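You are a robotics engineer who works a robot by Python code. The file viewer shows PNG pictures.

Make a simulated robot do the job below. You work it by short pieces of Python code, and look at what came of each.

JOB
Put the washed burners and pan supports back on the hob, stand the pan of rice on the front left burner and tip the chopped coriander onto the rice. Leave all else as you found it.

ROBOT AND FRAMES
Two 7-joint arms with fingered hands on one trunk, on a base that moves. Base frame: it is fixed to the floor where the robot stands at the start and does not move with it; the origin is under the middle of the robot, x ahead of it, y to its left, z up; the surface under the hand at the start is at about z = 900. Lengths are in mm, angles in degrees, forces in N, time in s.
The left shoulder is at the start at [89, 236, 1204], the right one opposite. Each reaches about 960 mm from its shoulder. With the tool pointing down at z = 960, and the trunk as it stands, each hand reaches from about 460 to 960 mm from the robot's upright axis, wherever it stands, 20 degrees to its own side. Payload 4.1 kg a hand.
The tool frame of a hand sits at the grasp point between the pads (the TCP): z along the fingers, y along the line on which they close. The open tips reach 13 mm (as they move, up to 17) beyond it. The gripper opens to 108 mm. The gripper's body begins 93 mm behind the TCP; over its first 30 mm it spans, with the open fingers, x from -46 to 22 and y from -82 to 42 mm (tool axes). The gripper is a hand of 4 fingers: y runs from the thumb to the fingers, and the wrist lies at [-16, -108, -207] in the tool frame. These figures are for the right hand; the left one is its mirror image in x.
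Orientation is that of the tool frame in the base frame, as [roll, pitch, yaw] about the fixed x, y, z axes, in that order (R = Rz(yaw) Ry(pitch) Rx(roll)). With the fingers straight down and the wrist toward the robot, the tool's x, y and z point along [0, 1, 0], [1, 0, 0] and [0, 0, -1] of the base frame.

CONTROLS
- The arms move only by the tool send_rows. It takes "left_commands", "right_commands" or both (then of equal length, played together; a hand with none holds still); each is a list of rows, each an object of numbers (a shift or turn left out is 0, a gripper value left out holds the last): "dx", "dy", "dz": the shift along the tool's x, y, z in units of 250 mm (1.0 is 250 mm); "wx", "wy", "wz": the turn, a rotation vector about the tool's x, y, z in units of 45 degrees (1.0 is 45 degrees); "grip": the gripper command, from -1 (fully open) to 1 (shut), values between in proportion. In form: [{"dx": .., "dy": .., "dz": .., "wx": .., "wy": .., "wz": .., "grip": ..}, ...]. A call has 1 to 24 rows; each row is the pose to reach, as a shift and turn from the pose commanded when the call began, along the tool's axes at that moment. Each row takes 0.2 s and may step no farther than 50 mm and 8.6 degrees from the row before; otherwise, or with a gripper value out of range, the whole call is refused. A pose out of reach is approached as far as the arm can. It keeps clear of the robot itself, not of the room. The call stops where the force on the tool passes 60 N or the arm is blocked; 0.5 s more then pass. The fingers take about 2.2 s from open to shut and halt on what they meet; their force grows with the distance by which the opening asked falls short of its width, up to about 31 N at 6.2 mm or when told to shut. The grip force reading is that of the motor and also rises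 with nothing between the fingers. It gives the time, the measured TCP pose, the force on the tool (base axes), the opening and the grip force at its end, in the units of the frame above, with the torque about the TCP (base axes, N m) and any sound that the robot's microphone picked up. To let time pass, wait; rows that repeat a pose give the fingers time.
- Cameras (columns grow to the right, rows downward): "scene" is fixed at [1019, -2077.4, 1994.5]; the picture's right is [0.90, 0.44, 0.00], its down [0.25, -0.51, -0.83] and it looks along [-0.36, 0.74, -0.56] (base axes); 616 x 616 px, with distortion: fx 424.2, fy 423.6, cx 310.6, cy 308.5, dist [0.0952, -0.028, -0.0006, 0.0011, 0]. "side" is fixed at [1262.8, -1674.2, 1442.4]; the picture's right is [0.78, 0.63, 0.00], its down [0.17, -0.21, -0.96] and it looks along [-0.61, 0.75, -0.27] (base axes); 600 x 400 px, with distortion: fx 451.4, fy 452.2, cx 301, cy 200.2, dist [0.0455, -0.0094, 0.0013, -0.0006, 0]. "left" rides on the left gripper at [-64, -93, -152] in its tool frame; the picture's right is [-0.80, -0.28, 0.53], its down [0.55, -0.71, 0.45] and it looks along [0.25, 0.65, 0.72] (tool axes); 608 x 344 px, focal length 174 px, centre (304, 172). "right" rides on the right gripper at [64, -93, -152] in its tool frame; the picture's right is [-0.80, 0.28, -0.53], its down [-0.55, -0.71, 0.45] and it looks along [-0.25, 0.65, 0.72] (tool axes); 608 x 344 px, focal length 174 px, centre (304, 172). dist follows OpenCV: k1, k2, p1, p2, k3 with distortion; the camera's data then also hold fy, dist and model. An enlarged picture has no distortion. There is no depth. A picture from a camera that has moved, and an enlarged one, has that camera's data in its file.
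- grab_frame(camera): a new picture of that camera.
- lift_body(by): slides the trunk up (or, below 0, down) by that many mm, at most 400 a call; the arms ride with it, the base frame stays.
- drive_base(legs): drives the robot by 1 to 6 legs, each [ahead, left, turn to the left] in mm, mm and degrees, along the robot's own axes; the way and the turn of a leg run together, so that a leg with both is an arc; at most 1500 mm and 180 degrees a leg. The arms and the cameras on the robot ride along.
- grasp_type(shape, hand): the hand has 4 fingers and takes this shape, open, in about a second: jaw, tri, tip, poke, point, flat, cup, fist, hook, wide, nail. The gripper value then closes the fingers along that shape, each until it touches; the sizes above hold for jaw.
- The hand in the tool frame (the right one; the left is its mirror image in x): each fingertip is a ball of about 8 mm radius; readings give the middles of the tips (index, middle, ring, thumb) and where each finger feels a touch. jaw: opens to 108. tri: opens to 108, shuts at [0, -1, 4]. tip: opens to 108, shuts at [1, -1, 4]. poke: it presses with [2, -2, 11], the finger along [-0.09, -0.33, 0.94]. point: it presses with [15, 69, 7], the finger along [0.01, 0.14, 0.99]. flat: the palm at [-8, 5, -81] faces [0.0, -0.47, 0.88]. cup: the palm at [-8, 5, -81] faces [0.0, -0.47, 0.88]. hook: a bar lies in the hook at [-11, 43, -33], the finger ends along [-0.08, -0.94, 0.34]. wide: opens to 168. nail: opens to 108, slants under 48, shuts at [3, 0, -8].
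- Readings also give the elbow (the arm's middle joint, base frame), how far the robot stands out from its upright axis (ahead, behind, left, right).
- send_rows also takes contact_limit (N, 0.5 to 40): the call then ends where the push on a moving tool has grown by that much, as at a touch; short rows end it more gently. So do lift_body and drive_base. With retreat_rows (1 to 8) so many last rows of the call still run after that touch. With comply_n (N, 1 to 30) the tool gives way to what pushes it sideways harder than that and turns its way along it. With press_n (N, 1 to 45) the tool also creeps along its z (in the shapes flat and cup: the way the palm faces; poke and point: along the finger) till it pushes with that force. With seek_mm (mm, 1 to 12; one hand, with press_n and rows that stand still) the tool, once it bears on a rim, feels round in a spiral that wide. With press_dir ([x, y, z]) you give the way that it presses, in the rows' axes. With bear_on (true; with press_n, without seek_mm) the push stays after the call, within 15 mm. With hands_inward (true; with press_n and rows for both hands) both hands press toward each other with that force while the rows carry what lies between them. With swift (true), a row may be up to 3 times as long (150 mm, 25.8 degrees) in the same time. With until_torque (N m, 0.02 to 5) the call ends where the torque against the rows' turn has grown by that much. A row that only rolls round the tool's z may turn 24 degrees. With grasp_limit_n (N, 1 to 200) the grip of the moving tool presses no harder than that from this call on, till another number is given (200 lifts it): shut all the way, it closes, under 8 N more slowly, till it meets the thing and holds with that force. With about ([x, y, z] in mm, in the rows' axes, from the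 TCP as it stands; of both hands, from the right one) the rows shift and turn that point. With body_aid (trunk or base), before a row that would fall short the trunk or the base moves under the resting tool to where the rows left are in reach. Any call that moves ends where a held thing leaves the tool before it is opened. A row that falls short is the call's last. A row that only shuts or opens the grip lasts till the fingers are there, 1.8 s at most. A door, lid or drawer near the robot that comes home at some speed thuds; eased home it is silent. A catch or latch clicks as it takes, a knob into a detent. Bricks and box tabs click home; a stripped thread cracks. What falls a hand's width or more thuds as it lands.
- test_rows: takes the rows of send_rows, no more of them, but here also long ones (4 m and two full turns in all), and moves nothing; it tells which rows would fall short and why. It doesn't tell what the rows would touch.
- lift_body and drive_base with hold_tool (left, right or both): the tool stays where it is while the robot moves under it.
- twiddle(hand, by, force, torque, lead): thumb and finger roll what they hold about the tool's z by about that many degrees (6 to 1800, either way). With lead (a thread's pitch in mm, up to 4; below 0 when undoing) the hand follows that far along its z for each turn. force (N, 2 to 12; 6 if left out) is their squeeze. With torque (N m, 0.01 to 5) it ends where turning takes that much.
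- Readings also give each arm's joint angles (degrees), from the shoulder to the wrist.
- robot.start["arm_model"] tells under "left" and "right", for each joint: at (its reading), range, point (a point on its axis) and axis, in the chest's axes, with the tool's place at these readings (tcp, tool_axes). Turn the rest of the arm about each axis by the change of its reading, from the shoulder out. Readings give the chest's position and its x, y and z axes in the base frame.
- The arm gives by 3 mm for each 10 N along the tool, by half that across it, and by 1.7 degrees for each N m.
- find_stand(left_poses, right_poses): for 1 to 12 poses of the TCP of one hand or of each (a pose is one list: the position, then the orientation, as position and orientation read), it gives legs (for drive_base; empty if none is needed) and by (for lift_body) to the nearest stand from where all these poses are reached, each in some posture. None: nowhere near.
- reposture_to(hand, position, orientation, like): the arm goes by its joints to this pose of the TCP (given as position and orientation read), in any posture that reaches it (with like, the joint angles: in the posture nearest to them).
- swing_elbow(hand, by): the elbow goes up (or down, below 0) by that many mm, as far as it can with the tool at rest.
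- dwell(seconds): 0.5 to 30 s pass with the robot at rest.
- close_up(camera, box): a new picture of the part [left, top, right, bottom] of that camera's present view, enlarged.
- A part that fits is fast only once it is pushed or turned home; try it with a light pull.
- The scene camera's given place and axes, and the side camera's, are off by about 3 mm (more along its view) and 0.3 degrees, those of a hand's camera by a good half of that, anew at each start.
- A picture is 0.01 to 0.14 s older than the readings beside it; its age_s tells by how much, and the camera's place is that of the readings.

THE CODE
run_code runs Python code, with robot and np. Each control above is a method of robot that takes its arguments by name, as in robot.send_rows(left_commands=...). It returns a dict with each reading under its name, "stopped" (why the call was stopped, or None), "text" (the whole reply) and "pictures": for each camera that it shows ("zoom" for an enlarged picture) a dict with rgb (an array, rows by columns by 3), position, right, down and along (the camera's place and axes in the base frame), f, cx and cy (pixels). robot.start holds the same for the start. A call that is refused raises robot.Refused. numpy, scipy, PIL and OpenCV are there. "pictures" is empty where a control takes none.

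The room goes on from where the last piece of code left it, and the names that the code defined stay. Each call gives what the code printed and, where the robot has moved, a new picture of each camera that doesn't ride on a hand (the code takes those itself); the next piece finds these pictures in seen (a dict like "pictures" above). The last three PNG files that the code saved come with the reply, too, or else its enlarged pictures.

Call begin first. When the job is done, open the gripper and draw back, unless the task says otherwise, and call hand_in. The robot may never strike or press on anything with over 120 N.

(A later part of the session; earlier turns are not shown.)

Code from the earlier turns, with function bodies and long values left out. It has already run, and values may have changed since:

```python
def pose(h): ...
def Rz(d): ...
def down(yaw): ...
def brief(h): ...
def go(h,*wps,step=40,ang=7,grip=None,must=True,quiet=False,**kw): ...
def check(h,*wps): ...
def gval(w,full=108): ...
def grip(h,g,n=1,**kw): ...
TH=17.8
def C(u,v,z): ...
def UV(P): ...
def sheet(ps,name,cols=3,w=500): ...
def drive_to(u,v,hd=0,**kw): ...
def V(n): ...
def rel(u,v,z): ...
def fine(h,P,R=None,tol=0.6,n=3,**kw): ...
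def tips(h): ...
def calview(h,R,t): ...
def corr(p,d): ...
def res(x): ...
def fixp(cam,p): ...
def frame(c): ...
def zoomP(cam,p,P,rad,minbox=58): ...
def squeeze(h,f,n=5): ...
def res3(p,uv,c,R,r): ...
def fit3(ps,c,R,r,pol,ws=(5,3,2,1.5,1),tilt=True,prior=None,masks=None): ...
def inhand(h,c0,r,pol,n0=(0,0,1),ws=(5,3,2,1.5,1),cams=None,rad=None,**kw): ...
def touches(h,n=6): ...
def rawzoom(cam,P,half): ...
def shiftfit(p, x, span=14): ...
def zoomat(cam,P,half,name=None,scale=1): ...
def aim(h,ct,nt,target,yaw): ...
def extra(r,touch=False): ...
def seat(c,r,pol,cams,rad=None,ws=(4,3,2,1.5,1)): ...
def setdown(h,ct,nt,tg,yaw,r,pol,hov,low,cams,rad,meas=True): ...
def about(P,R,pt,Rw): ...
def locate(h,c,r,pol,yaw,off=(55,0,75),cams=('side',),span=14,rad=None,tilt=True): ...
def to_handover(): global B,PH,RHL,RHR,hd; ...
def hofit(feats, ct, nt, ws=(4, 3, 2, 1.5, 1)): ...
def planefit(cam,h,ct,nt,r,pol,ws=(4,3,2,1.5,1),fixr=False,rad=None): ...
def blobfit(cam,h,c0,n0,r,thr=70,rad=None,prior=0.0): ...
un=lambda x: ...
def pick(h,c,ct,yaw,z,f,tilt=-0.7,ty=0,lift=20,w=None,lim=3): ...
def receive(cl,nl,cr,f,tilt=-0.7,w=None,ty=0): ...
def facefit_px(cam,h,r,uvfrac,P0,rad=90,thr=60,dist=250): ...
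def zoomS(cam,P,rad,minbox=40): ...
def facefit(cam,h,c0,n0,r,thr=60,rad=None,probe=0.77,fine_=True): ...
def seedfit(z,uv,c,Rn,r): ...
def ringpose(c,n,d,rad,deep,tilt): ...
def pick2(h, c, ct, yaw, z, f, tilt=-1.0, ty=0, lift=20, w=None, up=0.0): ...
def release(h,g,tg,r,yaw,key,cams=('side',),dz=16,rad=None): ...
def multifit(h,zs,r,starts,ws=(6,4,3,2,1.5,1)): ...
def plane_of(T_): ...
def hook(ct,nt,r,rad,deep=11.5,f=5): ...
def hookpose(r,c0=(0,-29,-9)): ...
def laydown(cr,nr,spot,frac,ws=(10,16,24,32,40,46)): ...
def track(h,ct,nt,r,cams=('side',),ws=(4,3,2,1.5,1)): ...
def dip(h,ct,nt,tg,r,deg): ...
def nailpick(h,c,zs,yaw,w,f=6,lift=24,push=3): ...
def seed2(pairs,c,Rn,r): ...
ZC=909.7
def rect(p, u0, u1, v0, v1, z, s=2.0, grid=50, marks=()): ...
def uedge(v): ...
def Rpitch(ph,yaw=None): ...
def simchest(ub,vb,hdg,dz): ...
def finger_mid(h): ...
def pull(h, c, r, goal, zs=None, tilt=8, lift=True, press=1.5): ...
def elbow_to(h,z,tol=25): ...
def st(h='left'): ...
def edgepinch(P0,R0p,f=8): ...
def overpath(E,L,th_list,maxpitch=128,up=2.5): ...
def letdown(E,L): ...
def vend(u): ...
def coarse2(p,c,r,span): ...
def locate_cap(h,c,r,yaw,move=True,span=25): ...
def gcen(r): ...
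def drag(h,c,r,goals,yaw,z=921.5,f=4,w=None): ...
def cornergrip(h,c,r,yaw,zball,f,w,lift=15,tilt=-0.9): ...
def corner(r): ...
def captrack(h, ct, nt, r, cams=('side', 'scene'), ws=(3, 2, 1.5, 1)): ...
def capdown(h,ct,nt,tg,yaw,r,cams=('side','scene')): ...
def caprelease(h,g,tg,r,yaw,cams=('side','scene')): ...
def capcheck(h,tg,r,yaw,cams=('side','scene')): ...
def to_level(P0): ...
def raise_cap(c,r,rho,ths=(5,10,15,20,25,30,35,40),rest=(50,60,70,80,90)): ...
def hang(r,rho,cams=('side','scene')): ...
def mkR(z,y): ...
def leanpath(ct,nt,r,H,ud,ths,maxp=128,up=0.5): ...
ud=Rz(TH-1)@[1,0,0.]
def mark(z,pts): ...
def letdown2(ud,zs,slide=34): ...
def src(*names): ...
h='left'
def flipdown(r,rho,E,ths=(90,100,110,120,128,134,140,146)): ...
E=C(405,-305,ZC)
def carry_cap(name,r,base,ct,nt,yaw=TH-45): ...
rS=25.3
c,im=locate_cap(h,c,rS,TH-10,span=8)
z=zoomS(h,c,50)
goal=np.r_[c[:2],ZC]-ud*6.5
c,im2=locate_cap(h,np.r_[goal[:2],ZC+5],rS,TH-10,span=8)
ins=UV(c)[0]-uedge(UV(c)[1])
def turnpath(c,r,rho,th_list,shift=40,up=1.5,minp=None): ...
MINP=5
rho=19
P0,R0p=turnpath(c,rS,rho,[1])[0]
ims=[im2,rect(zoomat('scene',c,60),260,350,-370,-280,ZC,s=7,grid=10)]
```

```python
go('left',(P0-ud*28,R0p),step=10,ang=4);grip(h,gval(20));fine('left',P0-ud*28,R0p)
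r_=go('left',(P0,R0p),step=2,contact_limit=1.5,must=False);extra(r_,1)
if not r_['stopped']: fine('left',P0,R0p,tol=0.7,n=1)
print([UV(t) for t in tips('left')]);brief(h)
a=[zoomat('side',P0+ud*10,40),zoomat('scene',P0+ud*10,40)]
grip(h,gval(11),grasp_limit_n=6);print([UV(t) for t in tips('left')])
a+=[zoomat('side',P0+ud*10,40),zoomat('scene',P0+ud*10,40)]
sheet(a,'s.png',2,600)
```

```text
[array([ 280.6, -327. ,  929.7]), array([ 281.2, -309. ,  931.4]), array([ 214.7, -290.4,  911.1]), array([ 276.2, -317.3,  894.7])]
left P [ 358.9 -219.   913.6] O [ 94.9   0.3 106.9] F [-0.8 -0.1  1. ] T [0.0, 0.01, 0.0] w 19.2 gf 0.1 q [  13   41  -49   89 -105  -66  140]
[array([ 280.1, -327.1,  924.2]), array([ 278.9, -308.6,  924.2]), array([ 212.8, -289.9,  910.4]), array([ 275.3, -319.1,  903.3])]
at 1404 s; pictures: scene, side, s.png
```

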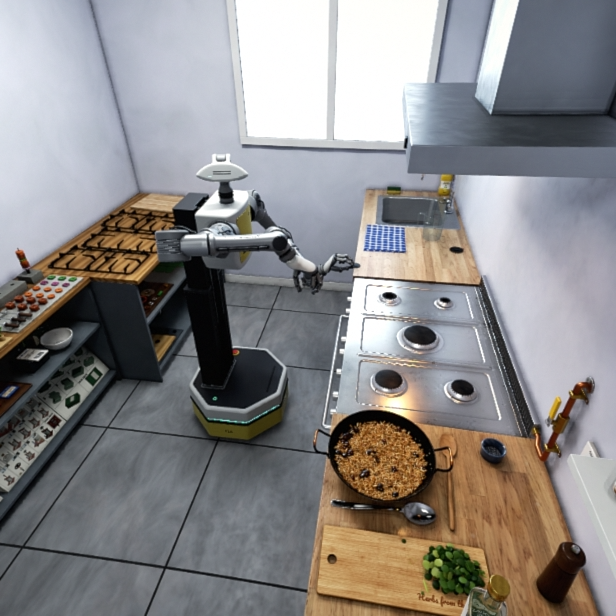

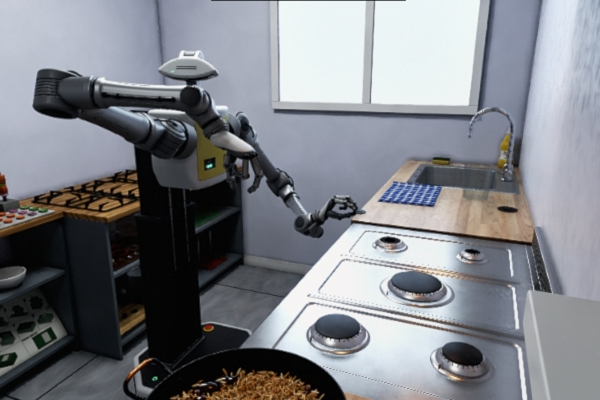

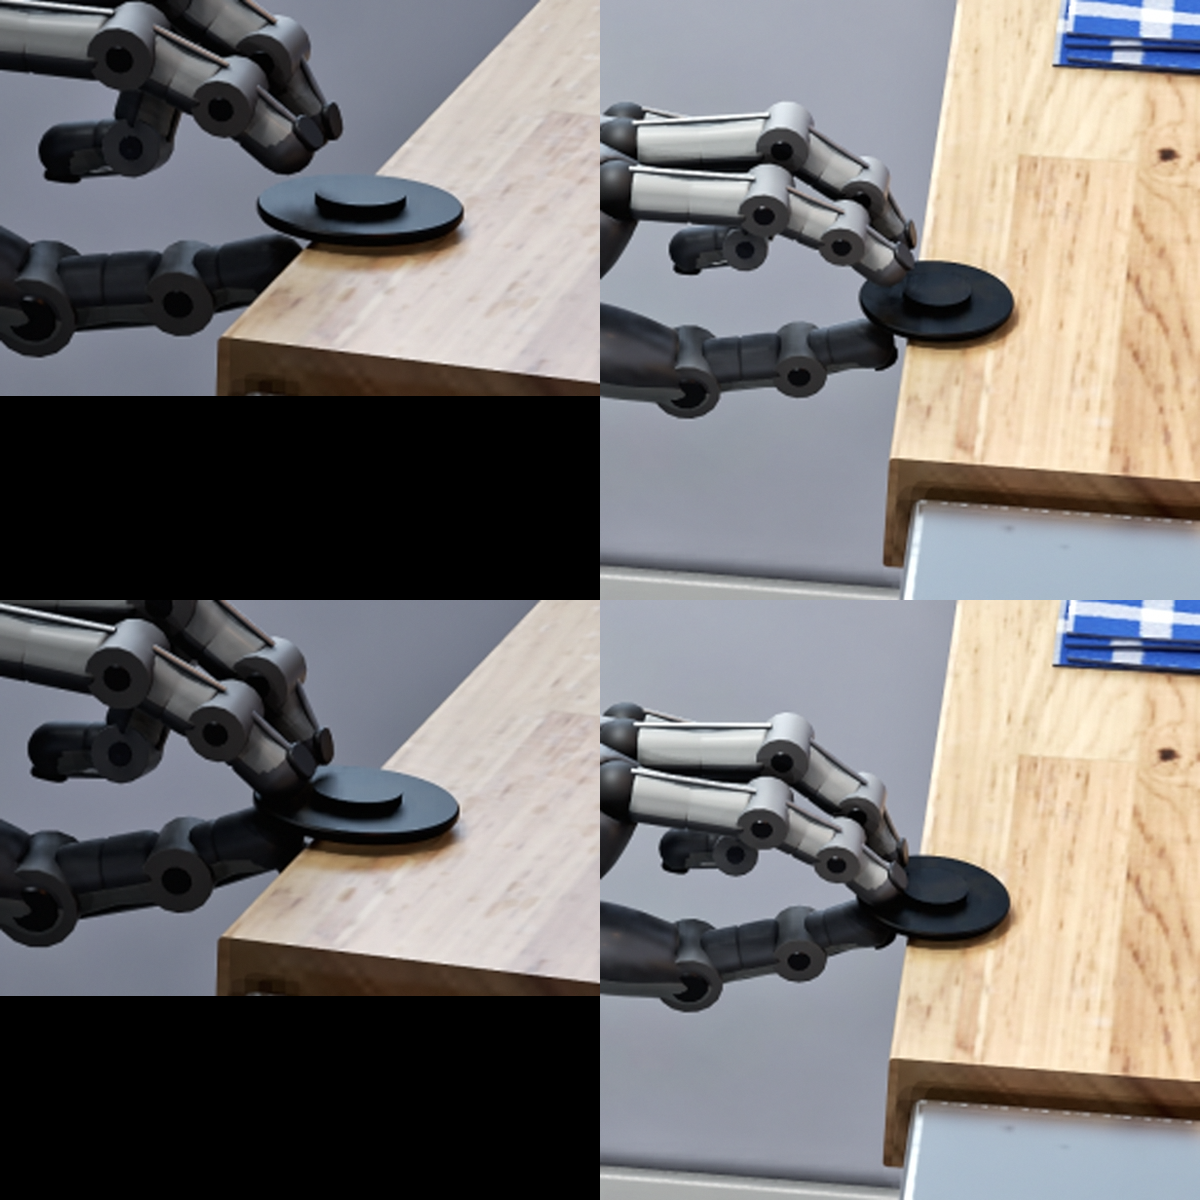

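```python
go(h,(pose(h)[0]+ud*1.2+[0,0,0.3],R0p))
squeeze(h,6);print([UV(t) for t in tips('left')]);T_=touches(h,2)
a=[zoomat('side',P0+ud*10,40),zoomat('scene',P0+ud*10,40)]
sheet(a,'s.png',2,600)
```

```text
squeeze 1 w 1.6 gf 6.0 F [0.4, -0.5, 0.1] tips [[-8.7, 6.5, 4.5], [9.1, 8.2, 3.8], [26.5, -5.7, -69.1], [-1.0, -9.7, 2.8]] touch ['left_touch: [[-8.7, 2.0, 5.4], [6.4, 4.0, 8.9], -, [-0.6, -3.9, 2.6]]']
[array([ 280. , -326.3,  921. ]), array([ 279.7, -308.5,  922.7]), array([ 206.2, -289.9,  915. ]), array([ 277. , -318.7,  905. ])]
touch [array([-8.9,  1.8,  4.9]), array([7.3, 4.3, 8.8]), None, array([-0.9, -4.2,  2.5])]
at 1407 s; pictures: scene, side, s.png
```

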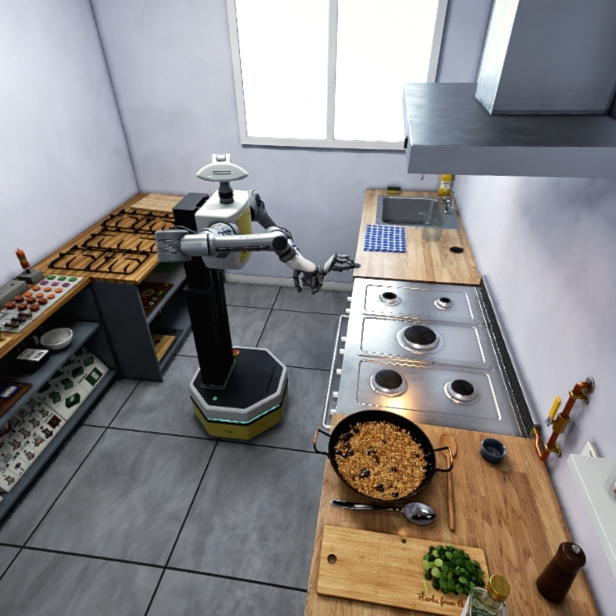

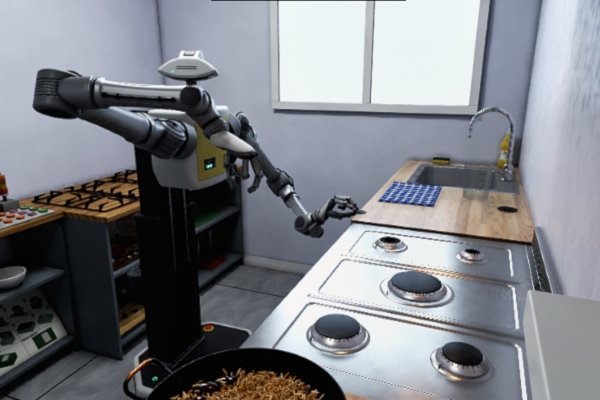

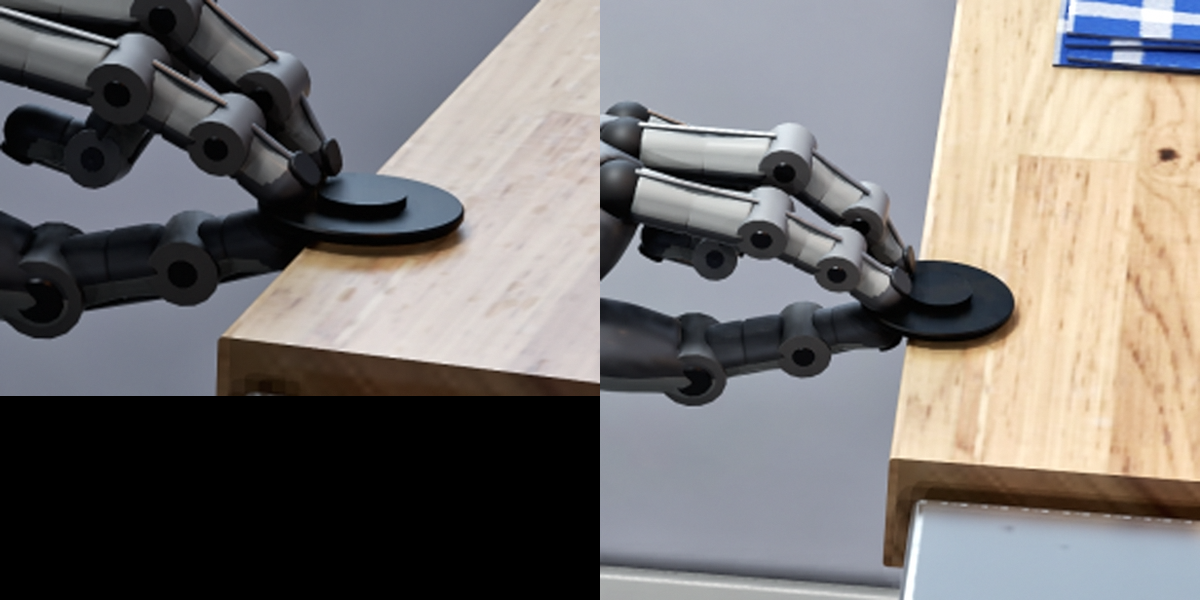

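```python
ims=raise_cap(c,rS,rho,ths=(5,9,13,17,21,25,30,35,40));st()
sheet(ims+[zoomS('left',pose('left')[0]-[0,0,20],45)],'s.png',3,600)
```

```text
touch [array([-9.9,  2.5,  3.3]), array([8.5, 0.6, 4. ]), None, array([-1.6, -3.4,  3.8])]
touch [array([-10.1,   1.9,   3.5]), array([9.2, 1.1, 3.6]), None, array([-0.6, -4.5,  2.6])]
left P [ 443.4 -194.6  968.9] O [-180.     0.   106.8] F [ 0.4 -0.4 -0.1] T [0.0, 0.0, 0.02] w 1.8 gf 5.6 q [ 50  50 -48 110  40 -81  60]
[ 50  50 -48 110  40 -81  60] elbow [  22.  -64. 1100.] tcp [ 363. -321.  969.] trunk 1224.4
at 1417 s; pictures: scene, side, s.png
```

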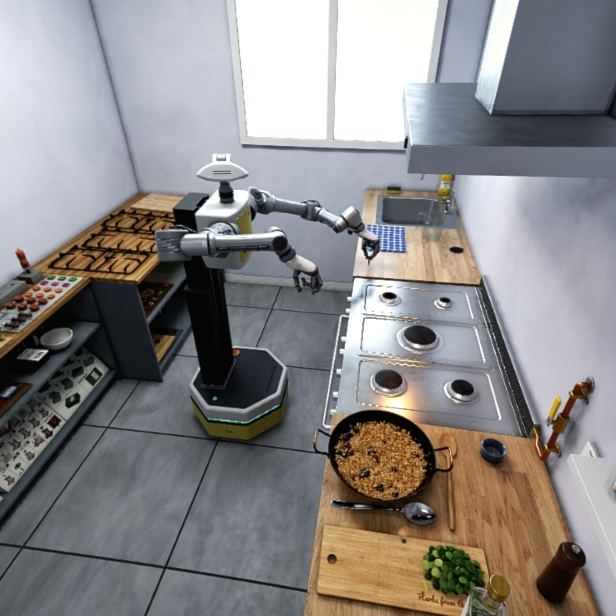

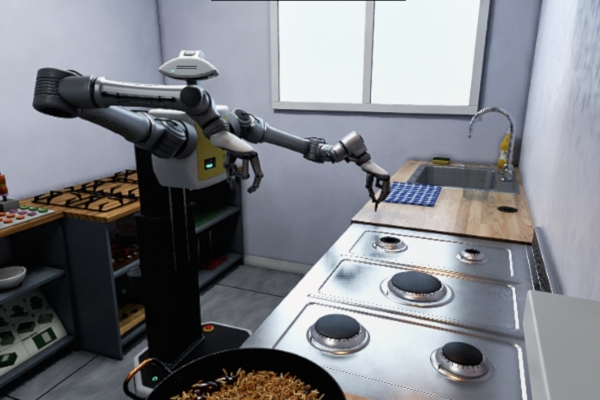

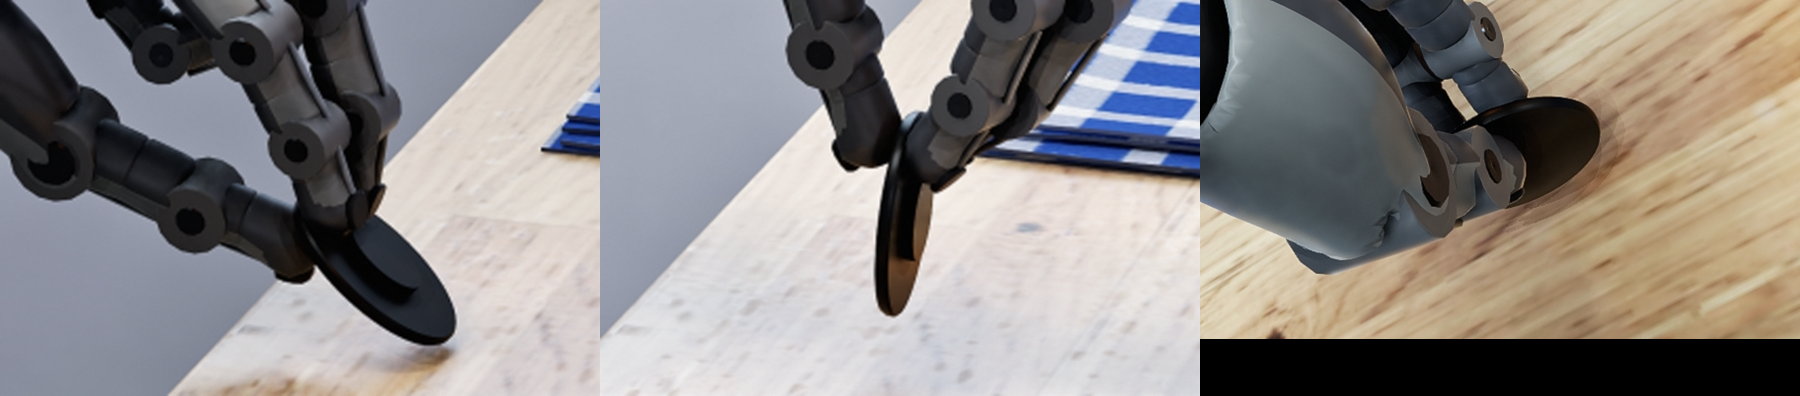

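```python
rho=20
ims=flipdown(rS,rho,E,ths=(90,100,110,120,128,134,140,144))
ims+=letdown(E,rS+rho)
go(h,(pose(h)[0]+[0,0,25],down(TH-30)),step=20,ang=6)
sheet(ims,'s.png',3,600)
cc,im=locate_cap(h,E+ud*(rS-4)+[0,0,9],rS,TH-45,span=20);st()
sheet(ims+[im,zoomat('side',cc,50)],'s.png',3,600)
```

```text
touch [array([-10.5,   1.8,   3. ]), array([9.2, 1.6, 3.1]), None, array([-1.5, -4.2,  4.1])]
[  60   46  -49   90   74 -100   49] elbow [ 197. -100. 1130.] tcp [ 442. -305.  942.] trunk 1223.4
cap [ 423.7 -304.6  918.7] 49.8 0.07
[ 46  62 -36 109  76 -66   3] elbow [ 109.   -3. 1135.] tcp [ 462. -270. 1000.] trunk 1220.9
at 1437 s; pictures: scene, side, s.png
```

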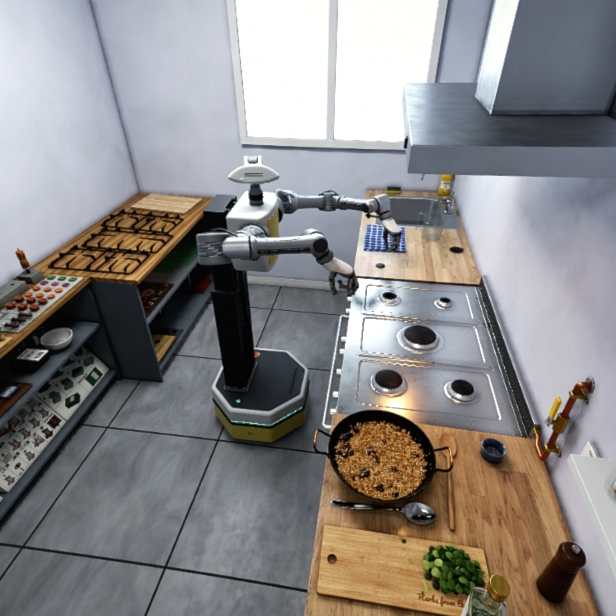

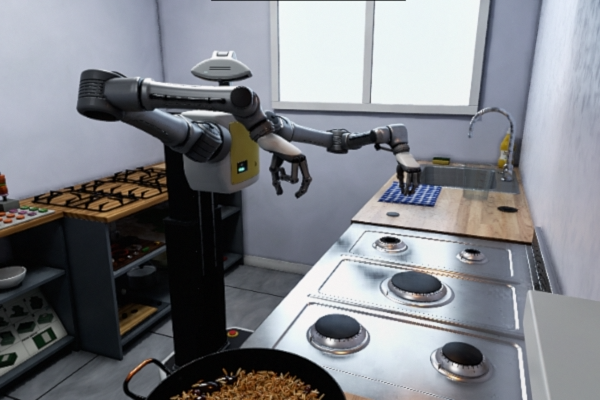

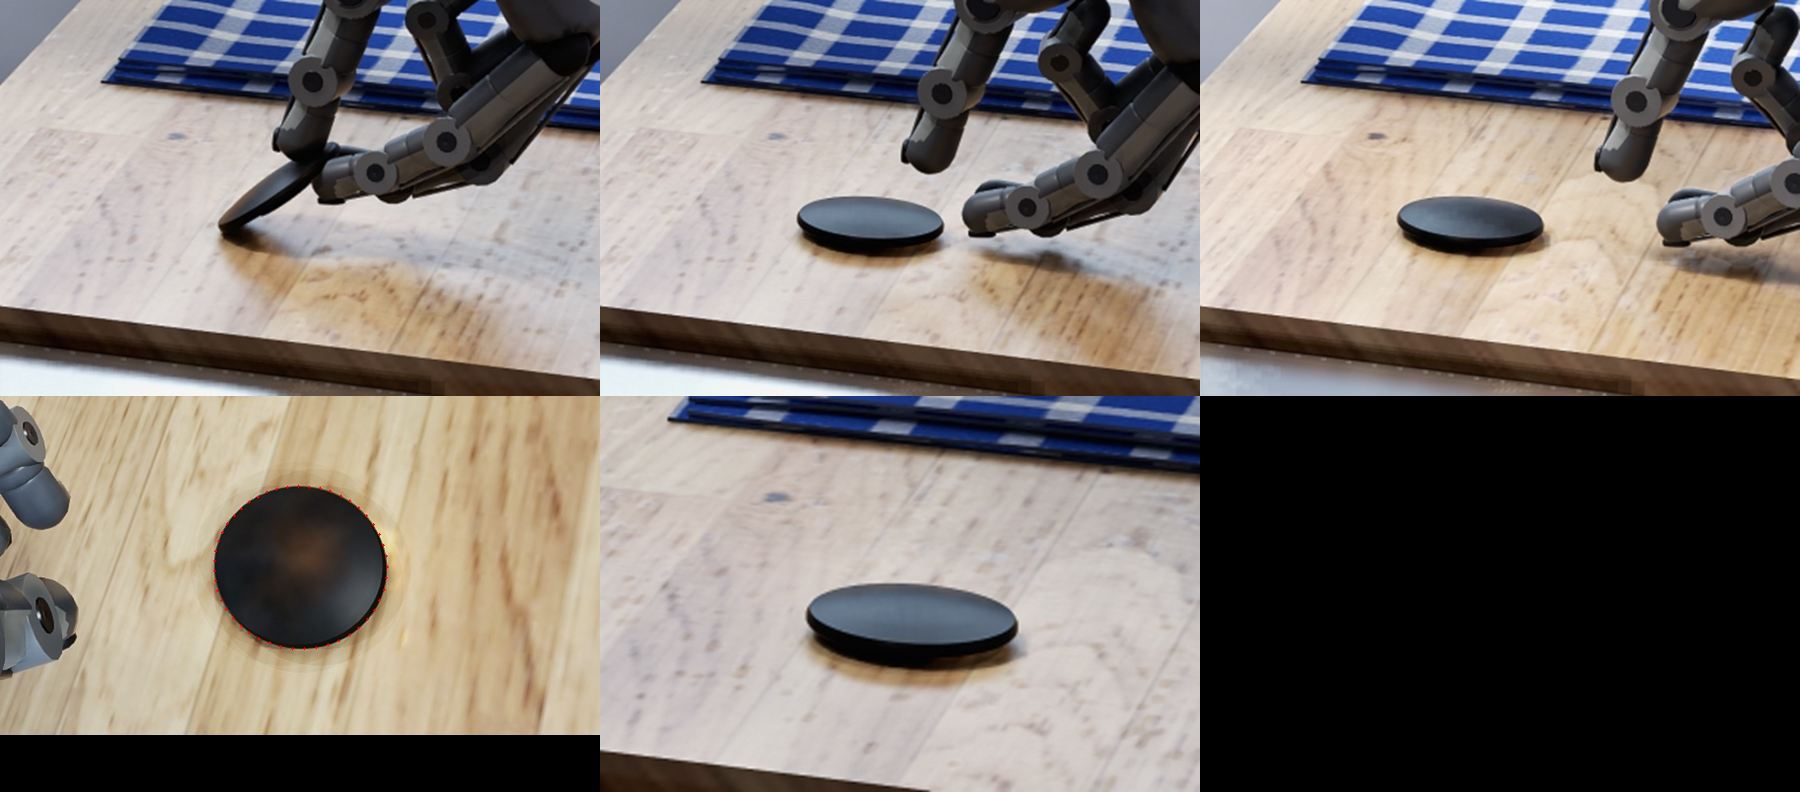

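```python
rS=25.1
gS=C(uedge(-404)+13,vend(300)+13,917);print(UV(gS),vend(300))
z0=drag(h,cc,rS,[gS+C(10,12,0),gS],TH-55,f=3,w=gval(62));print(z0)
grip(h,gval(58),2)
a=[zoomat('side',gS,45),zoomat('scene',gS,45),zoomS(h,gS,40)]
P,R=pose(h);ct,nt,im=captrack(h,R.T@(gS-P),R.T@[0,0,-1.],rS);print(UV(P+R@ct))
sheet(a+im,'s.png',3,600)
```

```text
[ 301.4 -403.   917. ] -416.016
squeeze 1 w 44.3 gf 2.9 F [-0.5, -0.3, 1.4] tips [[-9.6, 26.9, 3.9], [9.1, 28.5, 4.2], [27.3, -7.2, -64.4], [2.9, -33.9, 3.5]] touch ['left_touch: [[-7.1, 20.9, 6.1], [7.7, 21.4, 5.9], -, [2.2, -27.9, 4.9]]']
[0.0, 0.9, 3.0] 44.0
923.1
cap [-0.  -0.6  4.4] [-2.3 -7.3 99.7] 128 / 205
[ 300.7 -402.5  917.3]
at 1451 s; pictures: scene, side, s.png
```

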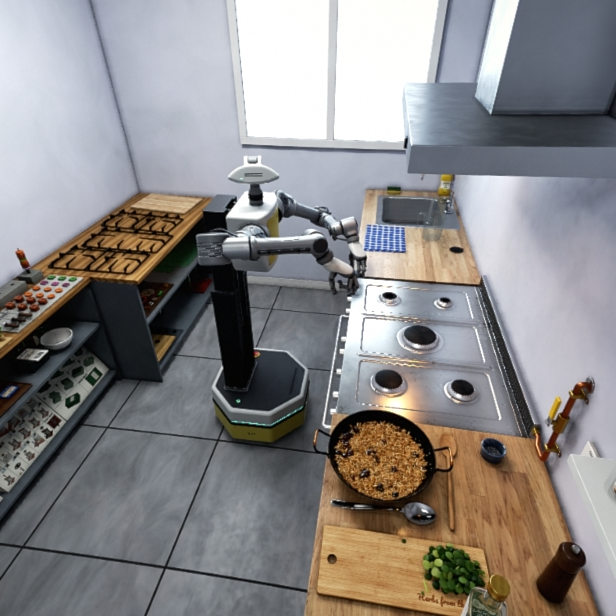

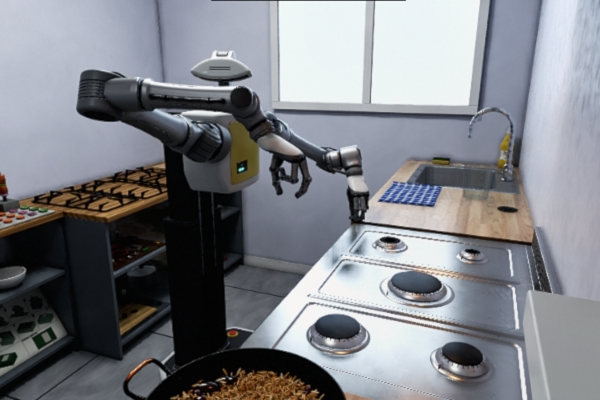

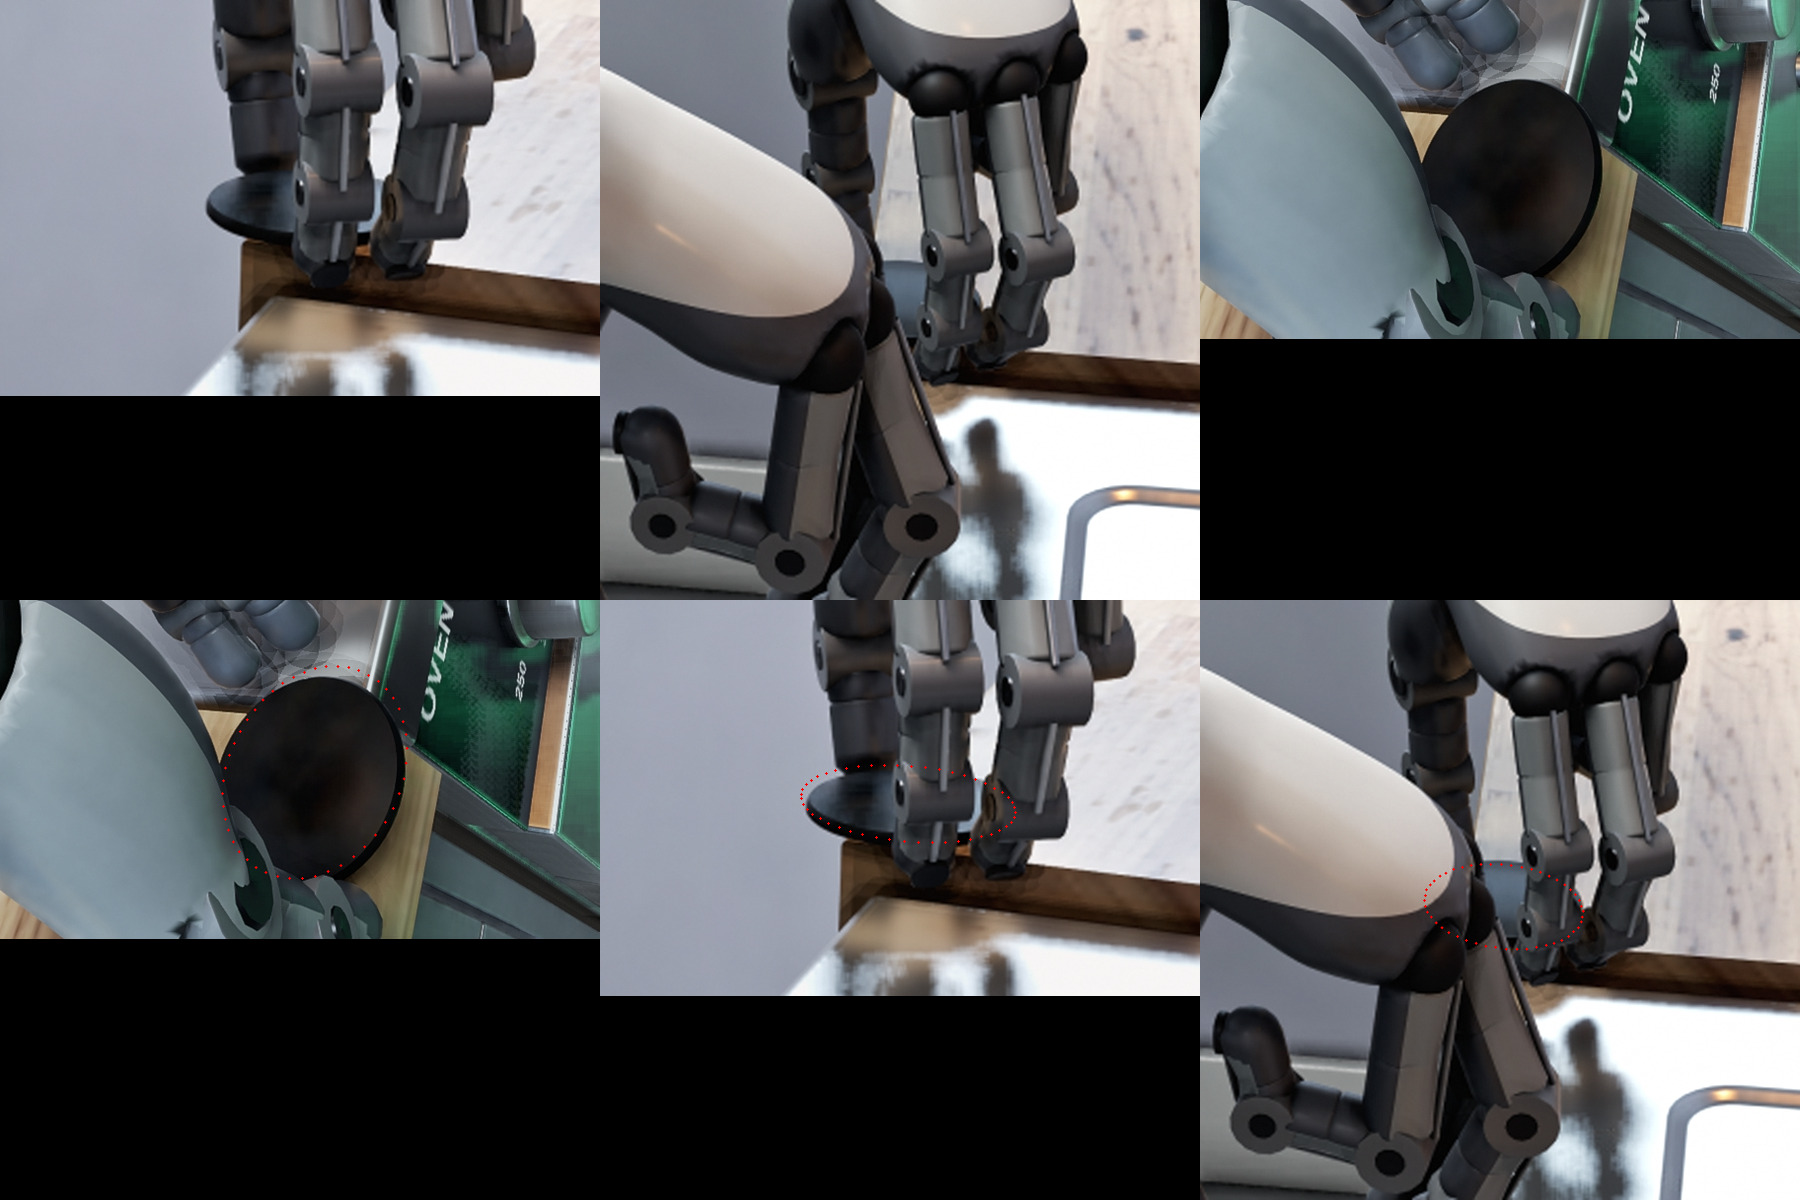

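```python
T_=cornergrip(h,gS,rS,TH-55,915,5,gval(56))
P,R=pose(h)
ct,nt,im=captrack(h,np.array([1,-2.5,3.]),np.array([0,0,1.]),rS,cams=('side',))
sheet(im,'s.png',2,700)
```

```text
ball z [916.5 916.  979.3 915.9]
squeeze 1 w 43.0 gf 5.0 F [-0.9, -1.1, -0.9] tips [[-10.2, 26.6, 5.5], [9.6, 29.9, 3.5], [27.5, -7.1, -66.3], [3.1, -32.2, 2.6]] touch ['left_touch: [[-7.2, 22.1, 4.8], [8.9, 24.4, 3.6], -, [4.7, -25.9, 3.1]]']
ball z [914.8 916.7 985.8 916.7]
left P [ 409.7 -292.3  935.5] O [179.1   0.4  52.9] F [ 0.3  0.4 -0.3] T [-0.03, 0.02, -0.01] w 43.8 gf 4.6 q [ 34  55 -43 137  54 -69  21]
touch [array([-7. , 22.1,  3.8]), array([ 8.7, 24.2,  4.1]), None, array([  3.8, -26.2,   3.1])]
cap [ 2.8 -1.3  4.2] [-2.7 -6.7 99.7] 123 / 163
at 1458 s; pictures: scene, side, s.png
```

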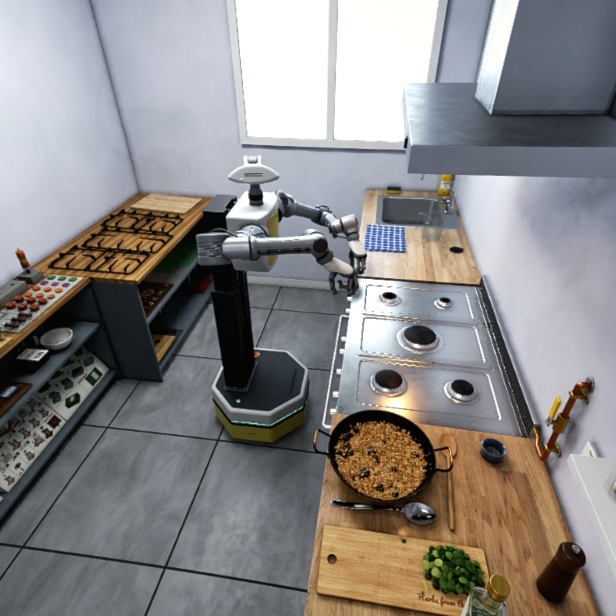

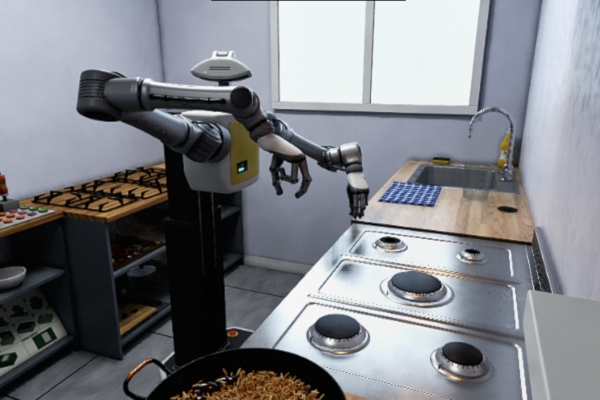

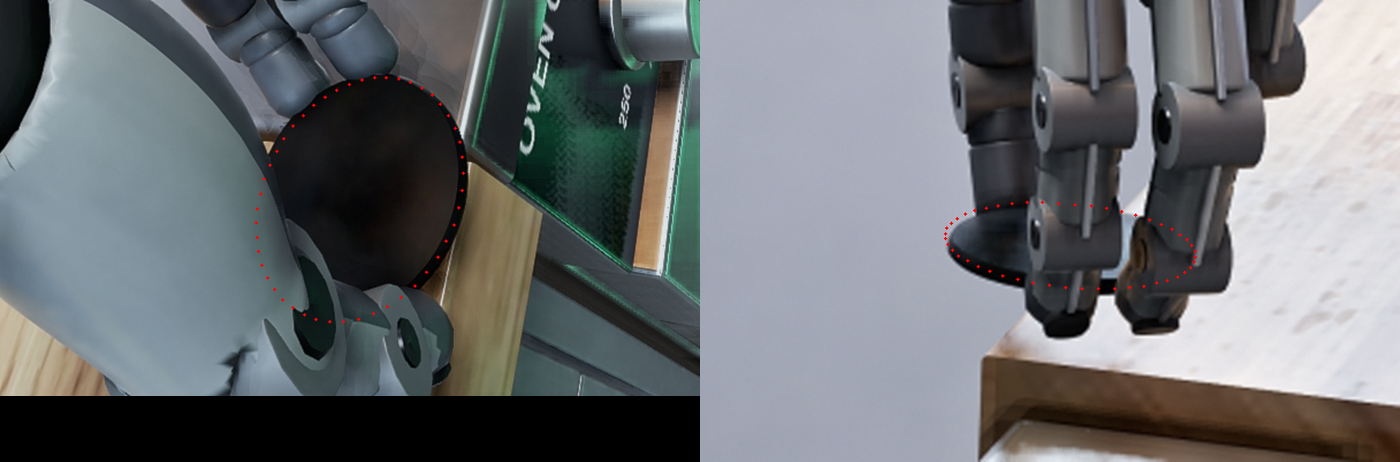

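```python
nt=np.array([0,-0.02,1.]);nt/=np.linalg.norm(nt)
tg,ct,nt2,im=carry_cap('BL',rS,(-115,-740),np.array([2.8,-1.3,3.6]),nt,yaw=TH-45)
sheet(im,'s.png',3,600)
```

```text
base [-112.5 -742.3] -0.2
touch [array([-7.4, 22.4,  4.1]), array([ 8. , 23.5,  3.8]), None, array([  4.5, -25.6,   2.6])]
touch [array([-6.4, 22.2,  4.6]), array([ 9.2, 24.3,  3.5]), None, array([  4.5, -26.3,   2.7])]
[ 65  33 -46  64  71 -62 -10] elbow [ 324. -392. 1124.] tcp [ 717. -600.  949.] trunk 1220.9
cap [ 4.6 -2.   1.9] [ 2.6 -5.1 99.8] 167 / 229
at 1467 s; pictures: scene, side, s.png
```

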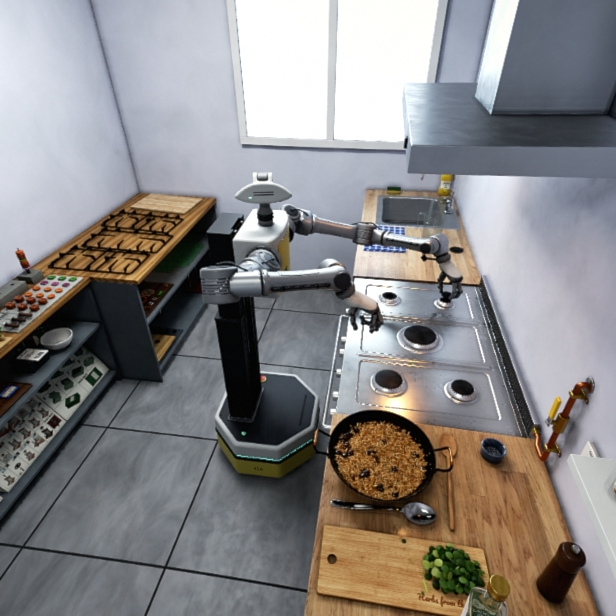

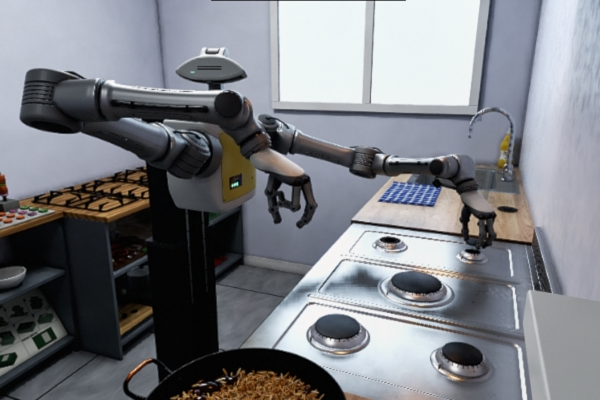

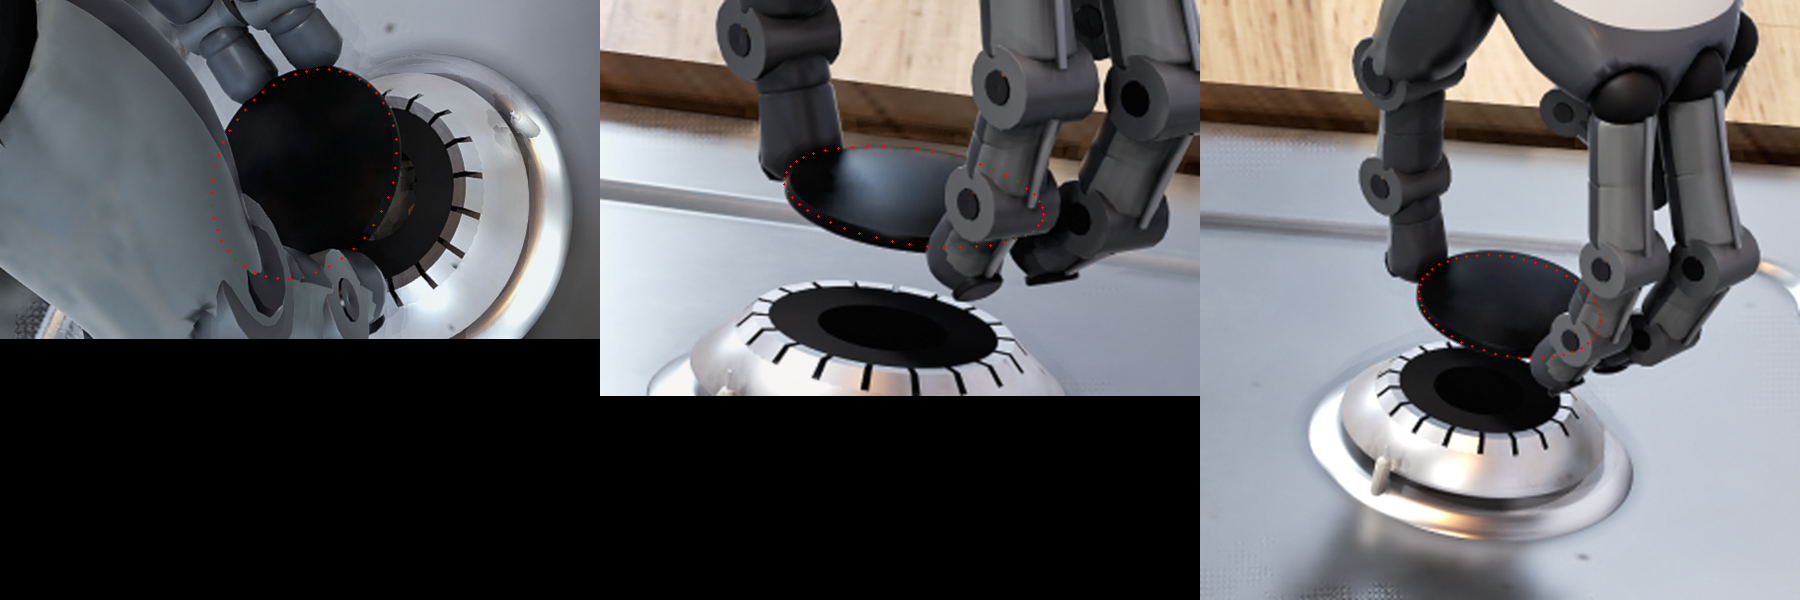

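```python
ct=np.array([4.0,-1.6,3.0]);nt=np.array([0.01,-0.035,1.]);nt/=np.linalg.norm(nt)
ct,nt,e,im=capdown(h,ct,nt,tg,TH-45,rS)
T_=touches(h,2)
sheet(im+[zoomat('side',tg,42),zoomat('scene',tg,42),zoomS(h,tg,42)],'s.png',3,600)
```

```text
cap [ 4.9 -1.5  3.2] [  1.7 -12.   99.3] 127 / 196
cap mid over crown top [ 0.2 -1.   2.9] [-0.8, -0.1, 0.9]
touch [array([-6.9, 21.2,  4.2]), array([ 6.5, 24.7,  7.2]), None, array([  4.2, -27.2,   4.3])]
at 1474 s; pictures: scene, side, s.png
```

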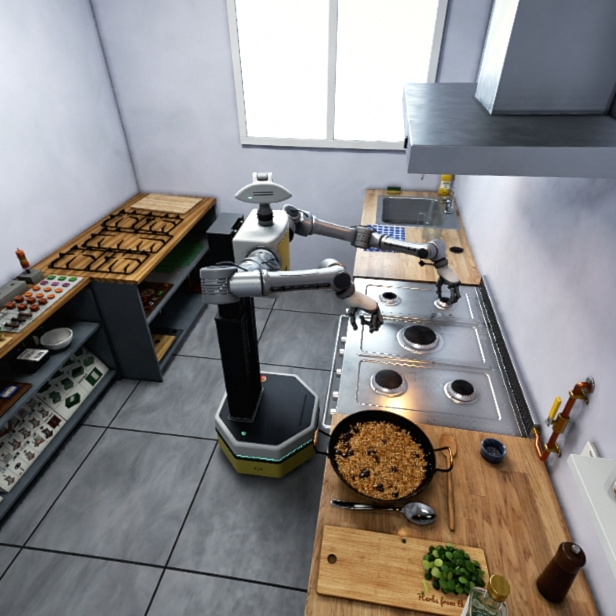

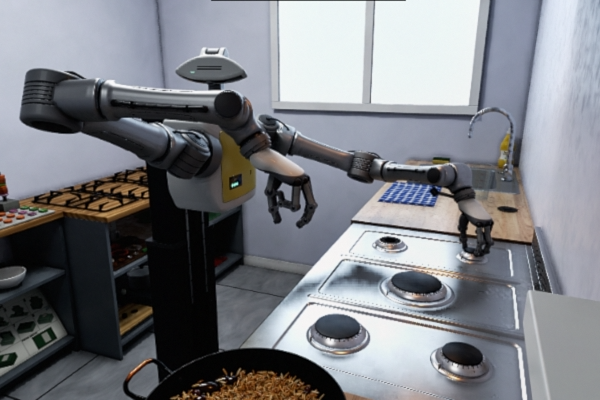

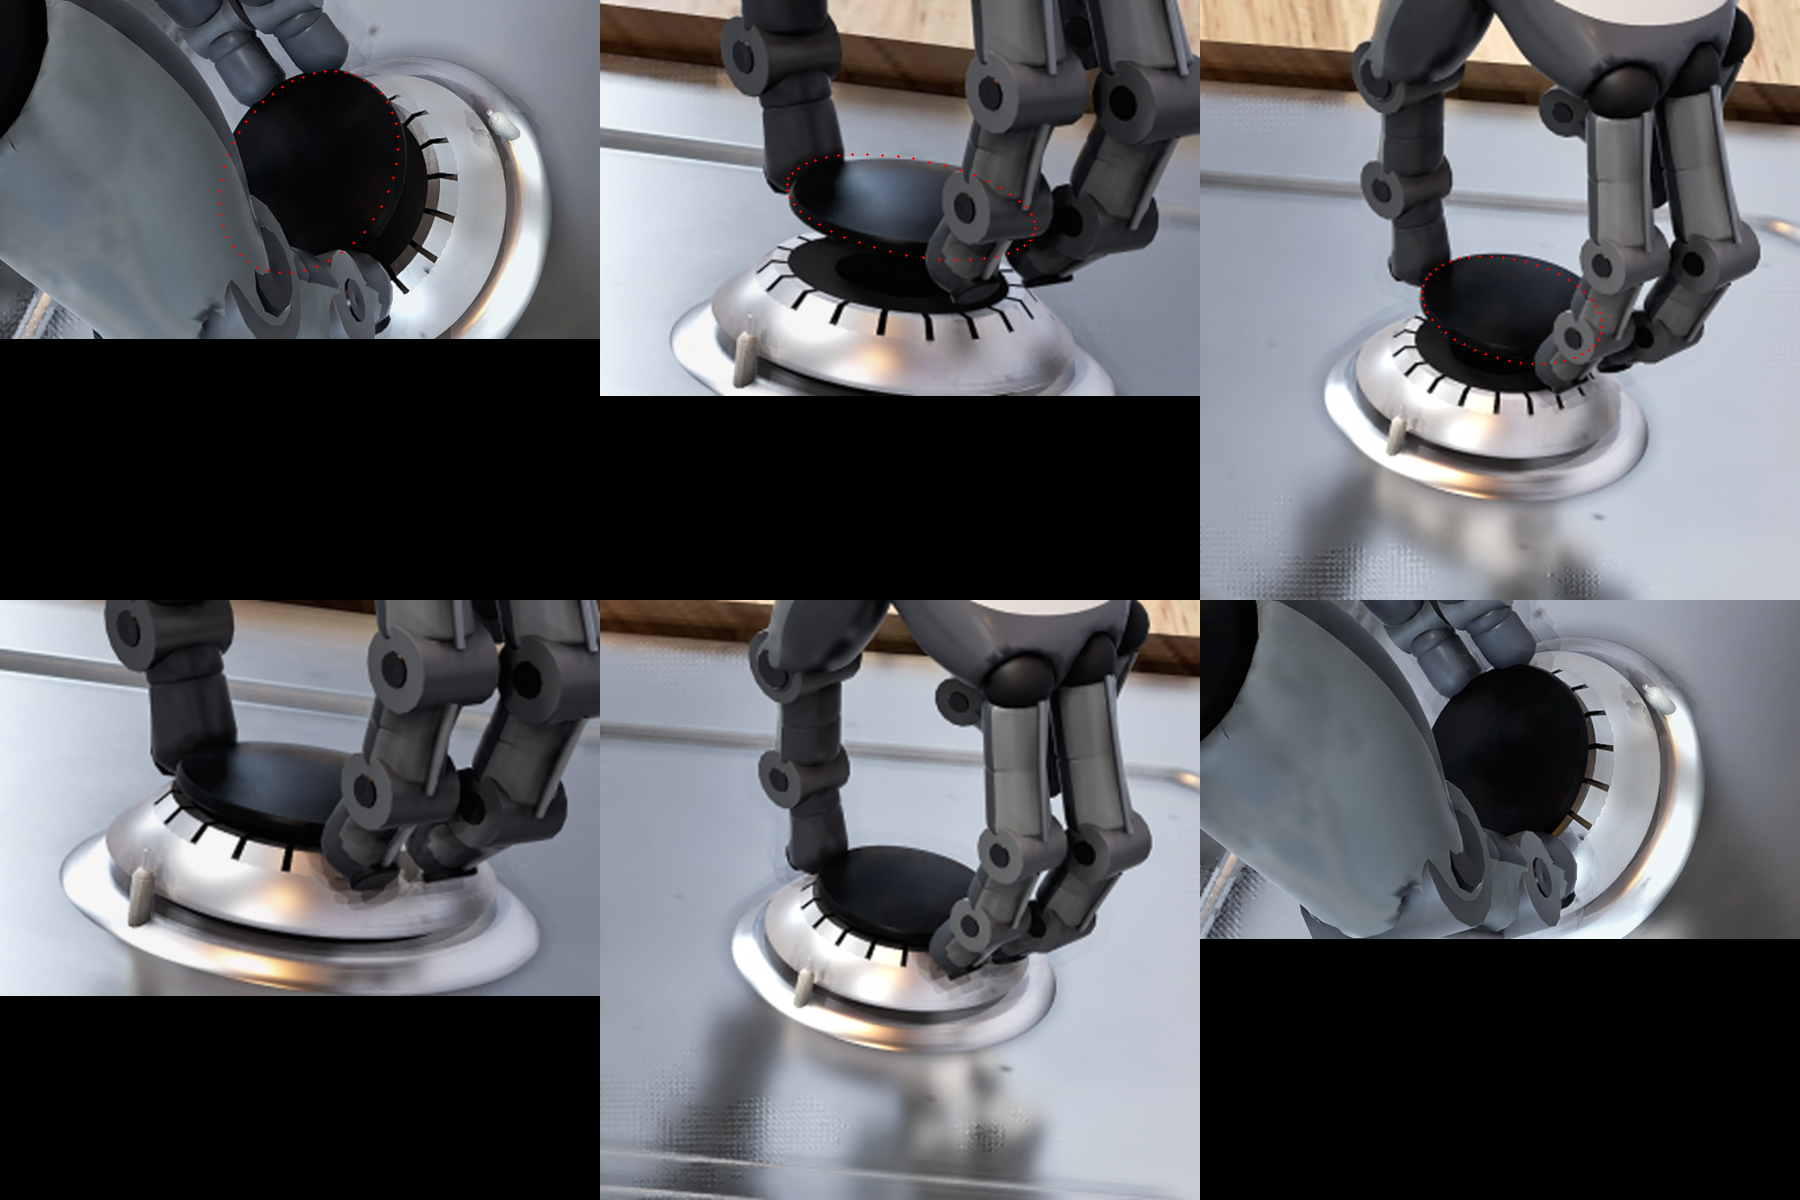

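```python
grip(h,gval(50),2)
im=caprelease(h,gval(64),tg,rS,TH-45)
sheet(im+[zoomat('side',tg,42),zoomat('scene',tg,42)],'s.png',3,600)
```

```text
cap [-52.    2.3  76.6] [  0.4  -2.5 100. ] 234 / 334
cap off [-0.5 -0.2  2.1] tilt [-1.3  0.8]
at 1479 s; pictures: scene, side, s.png
```

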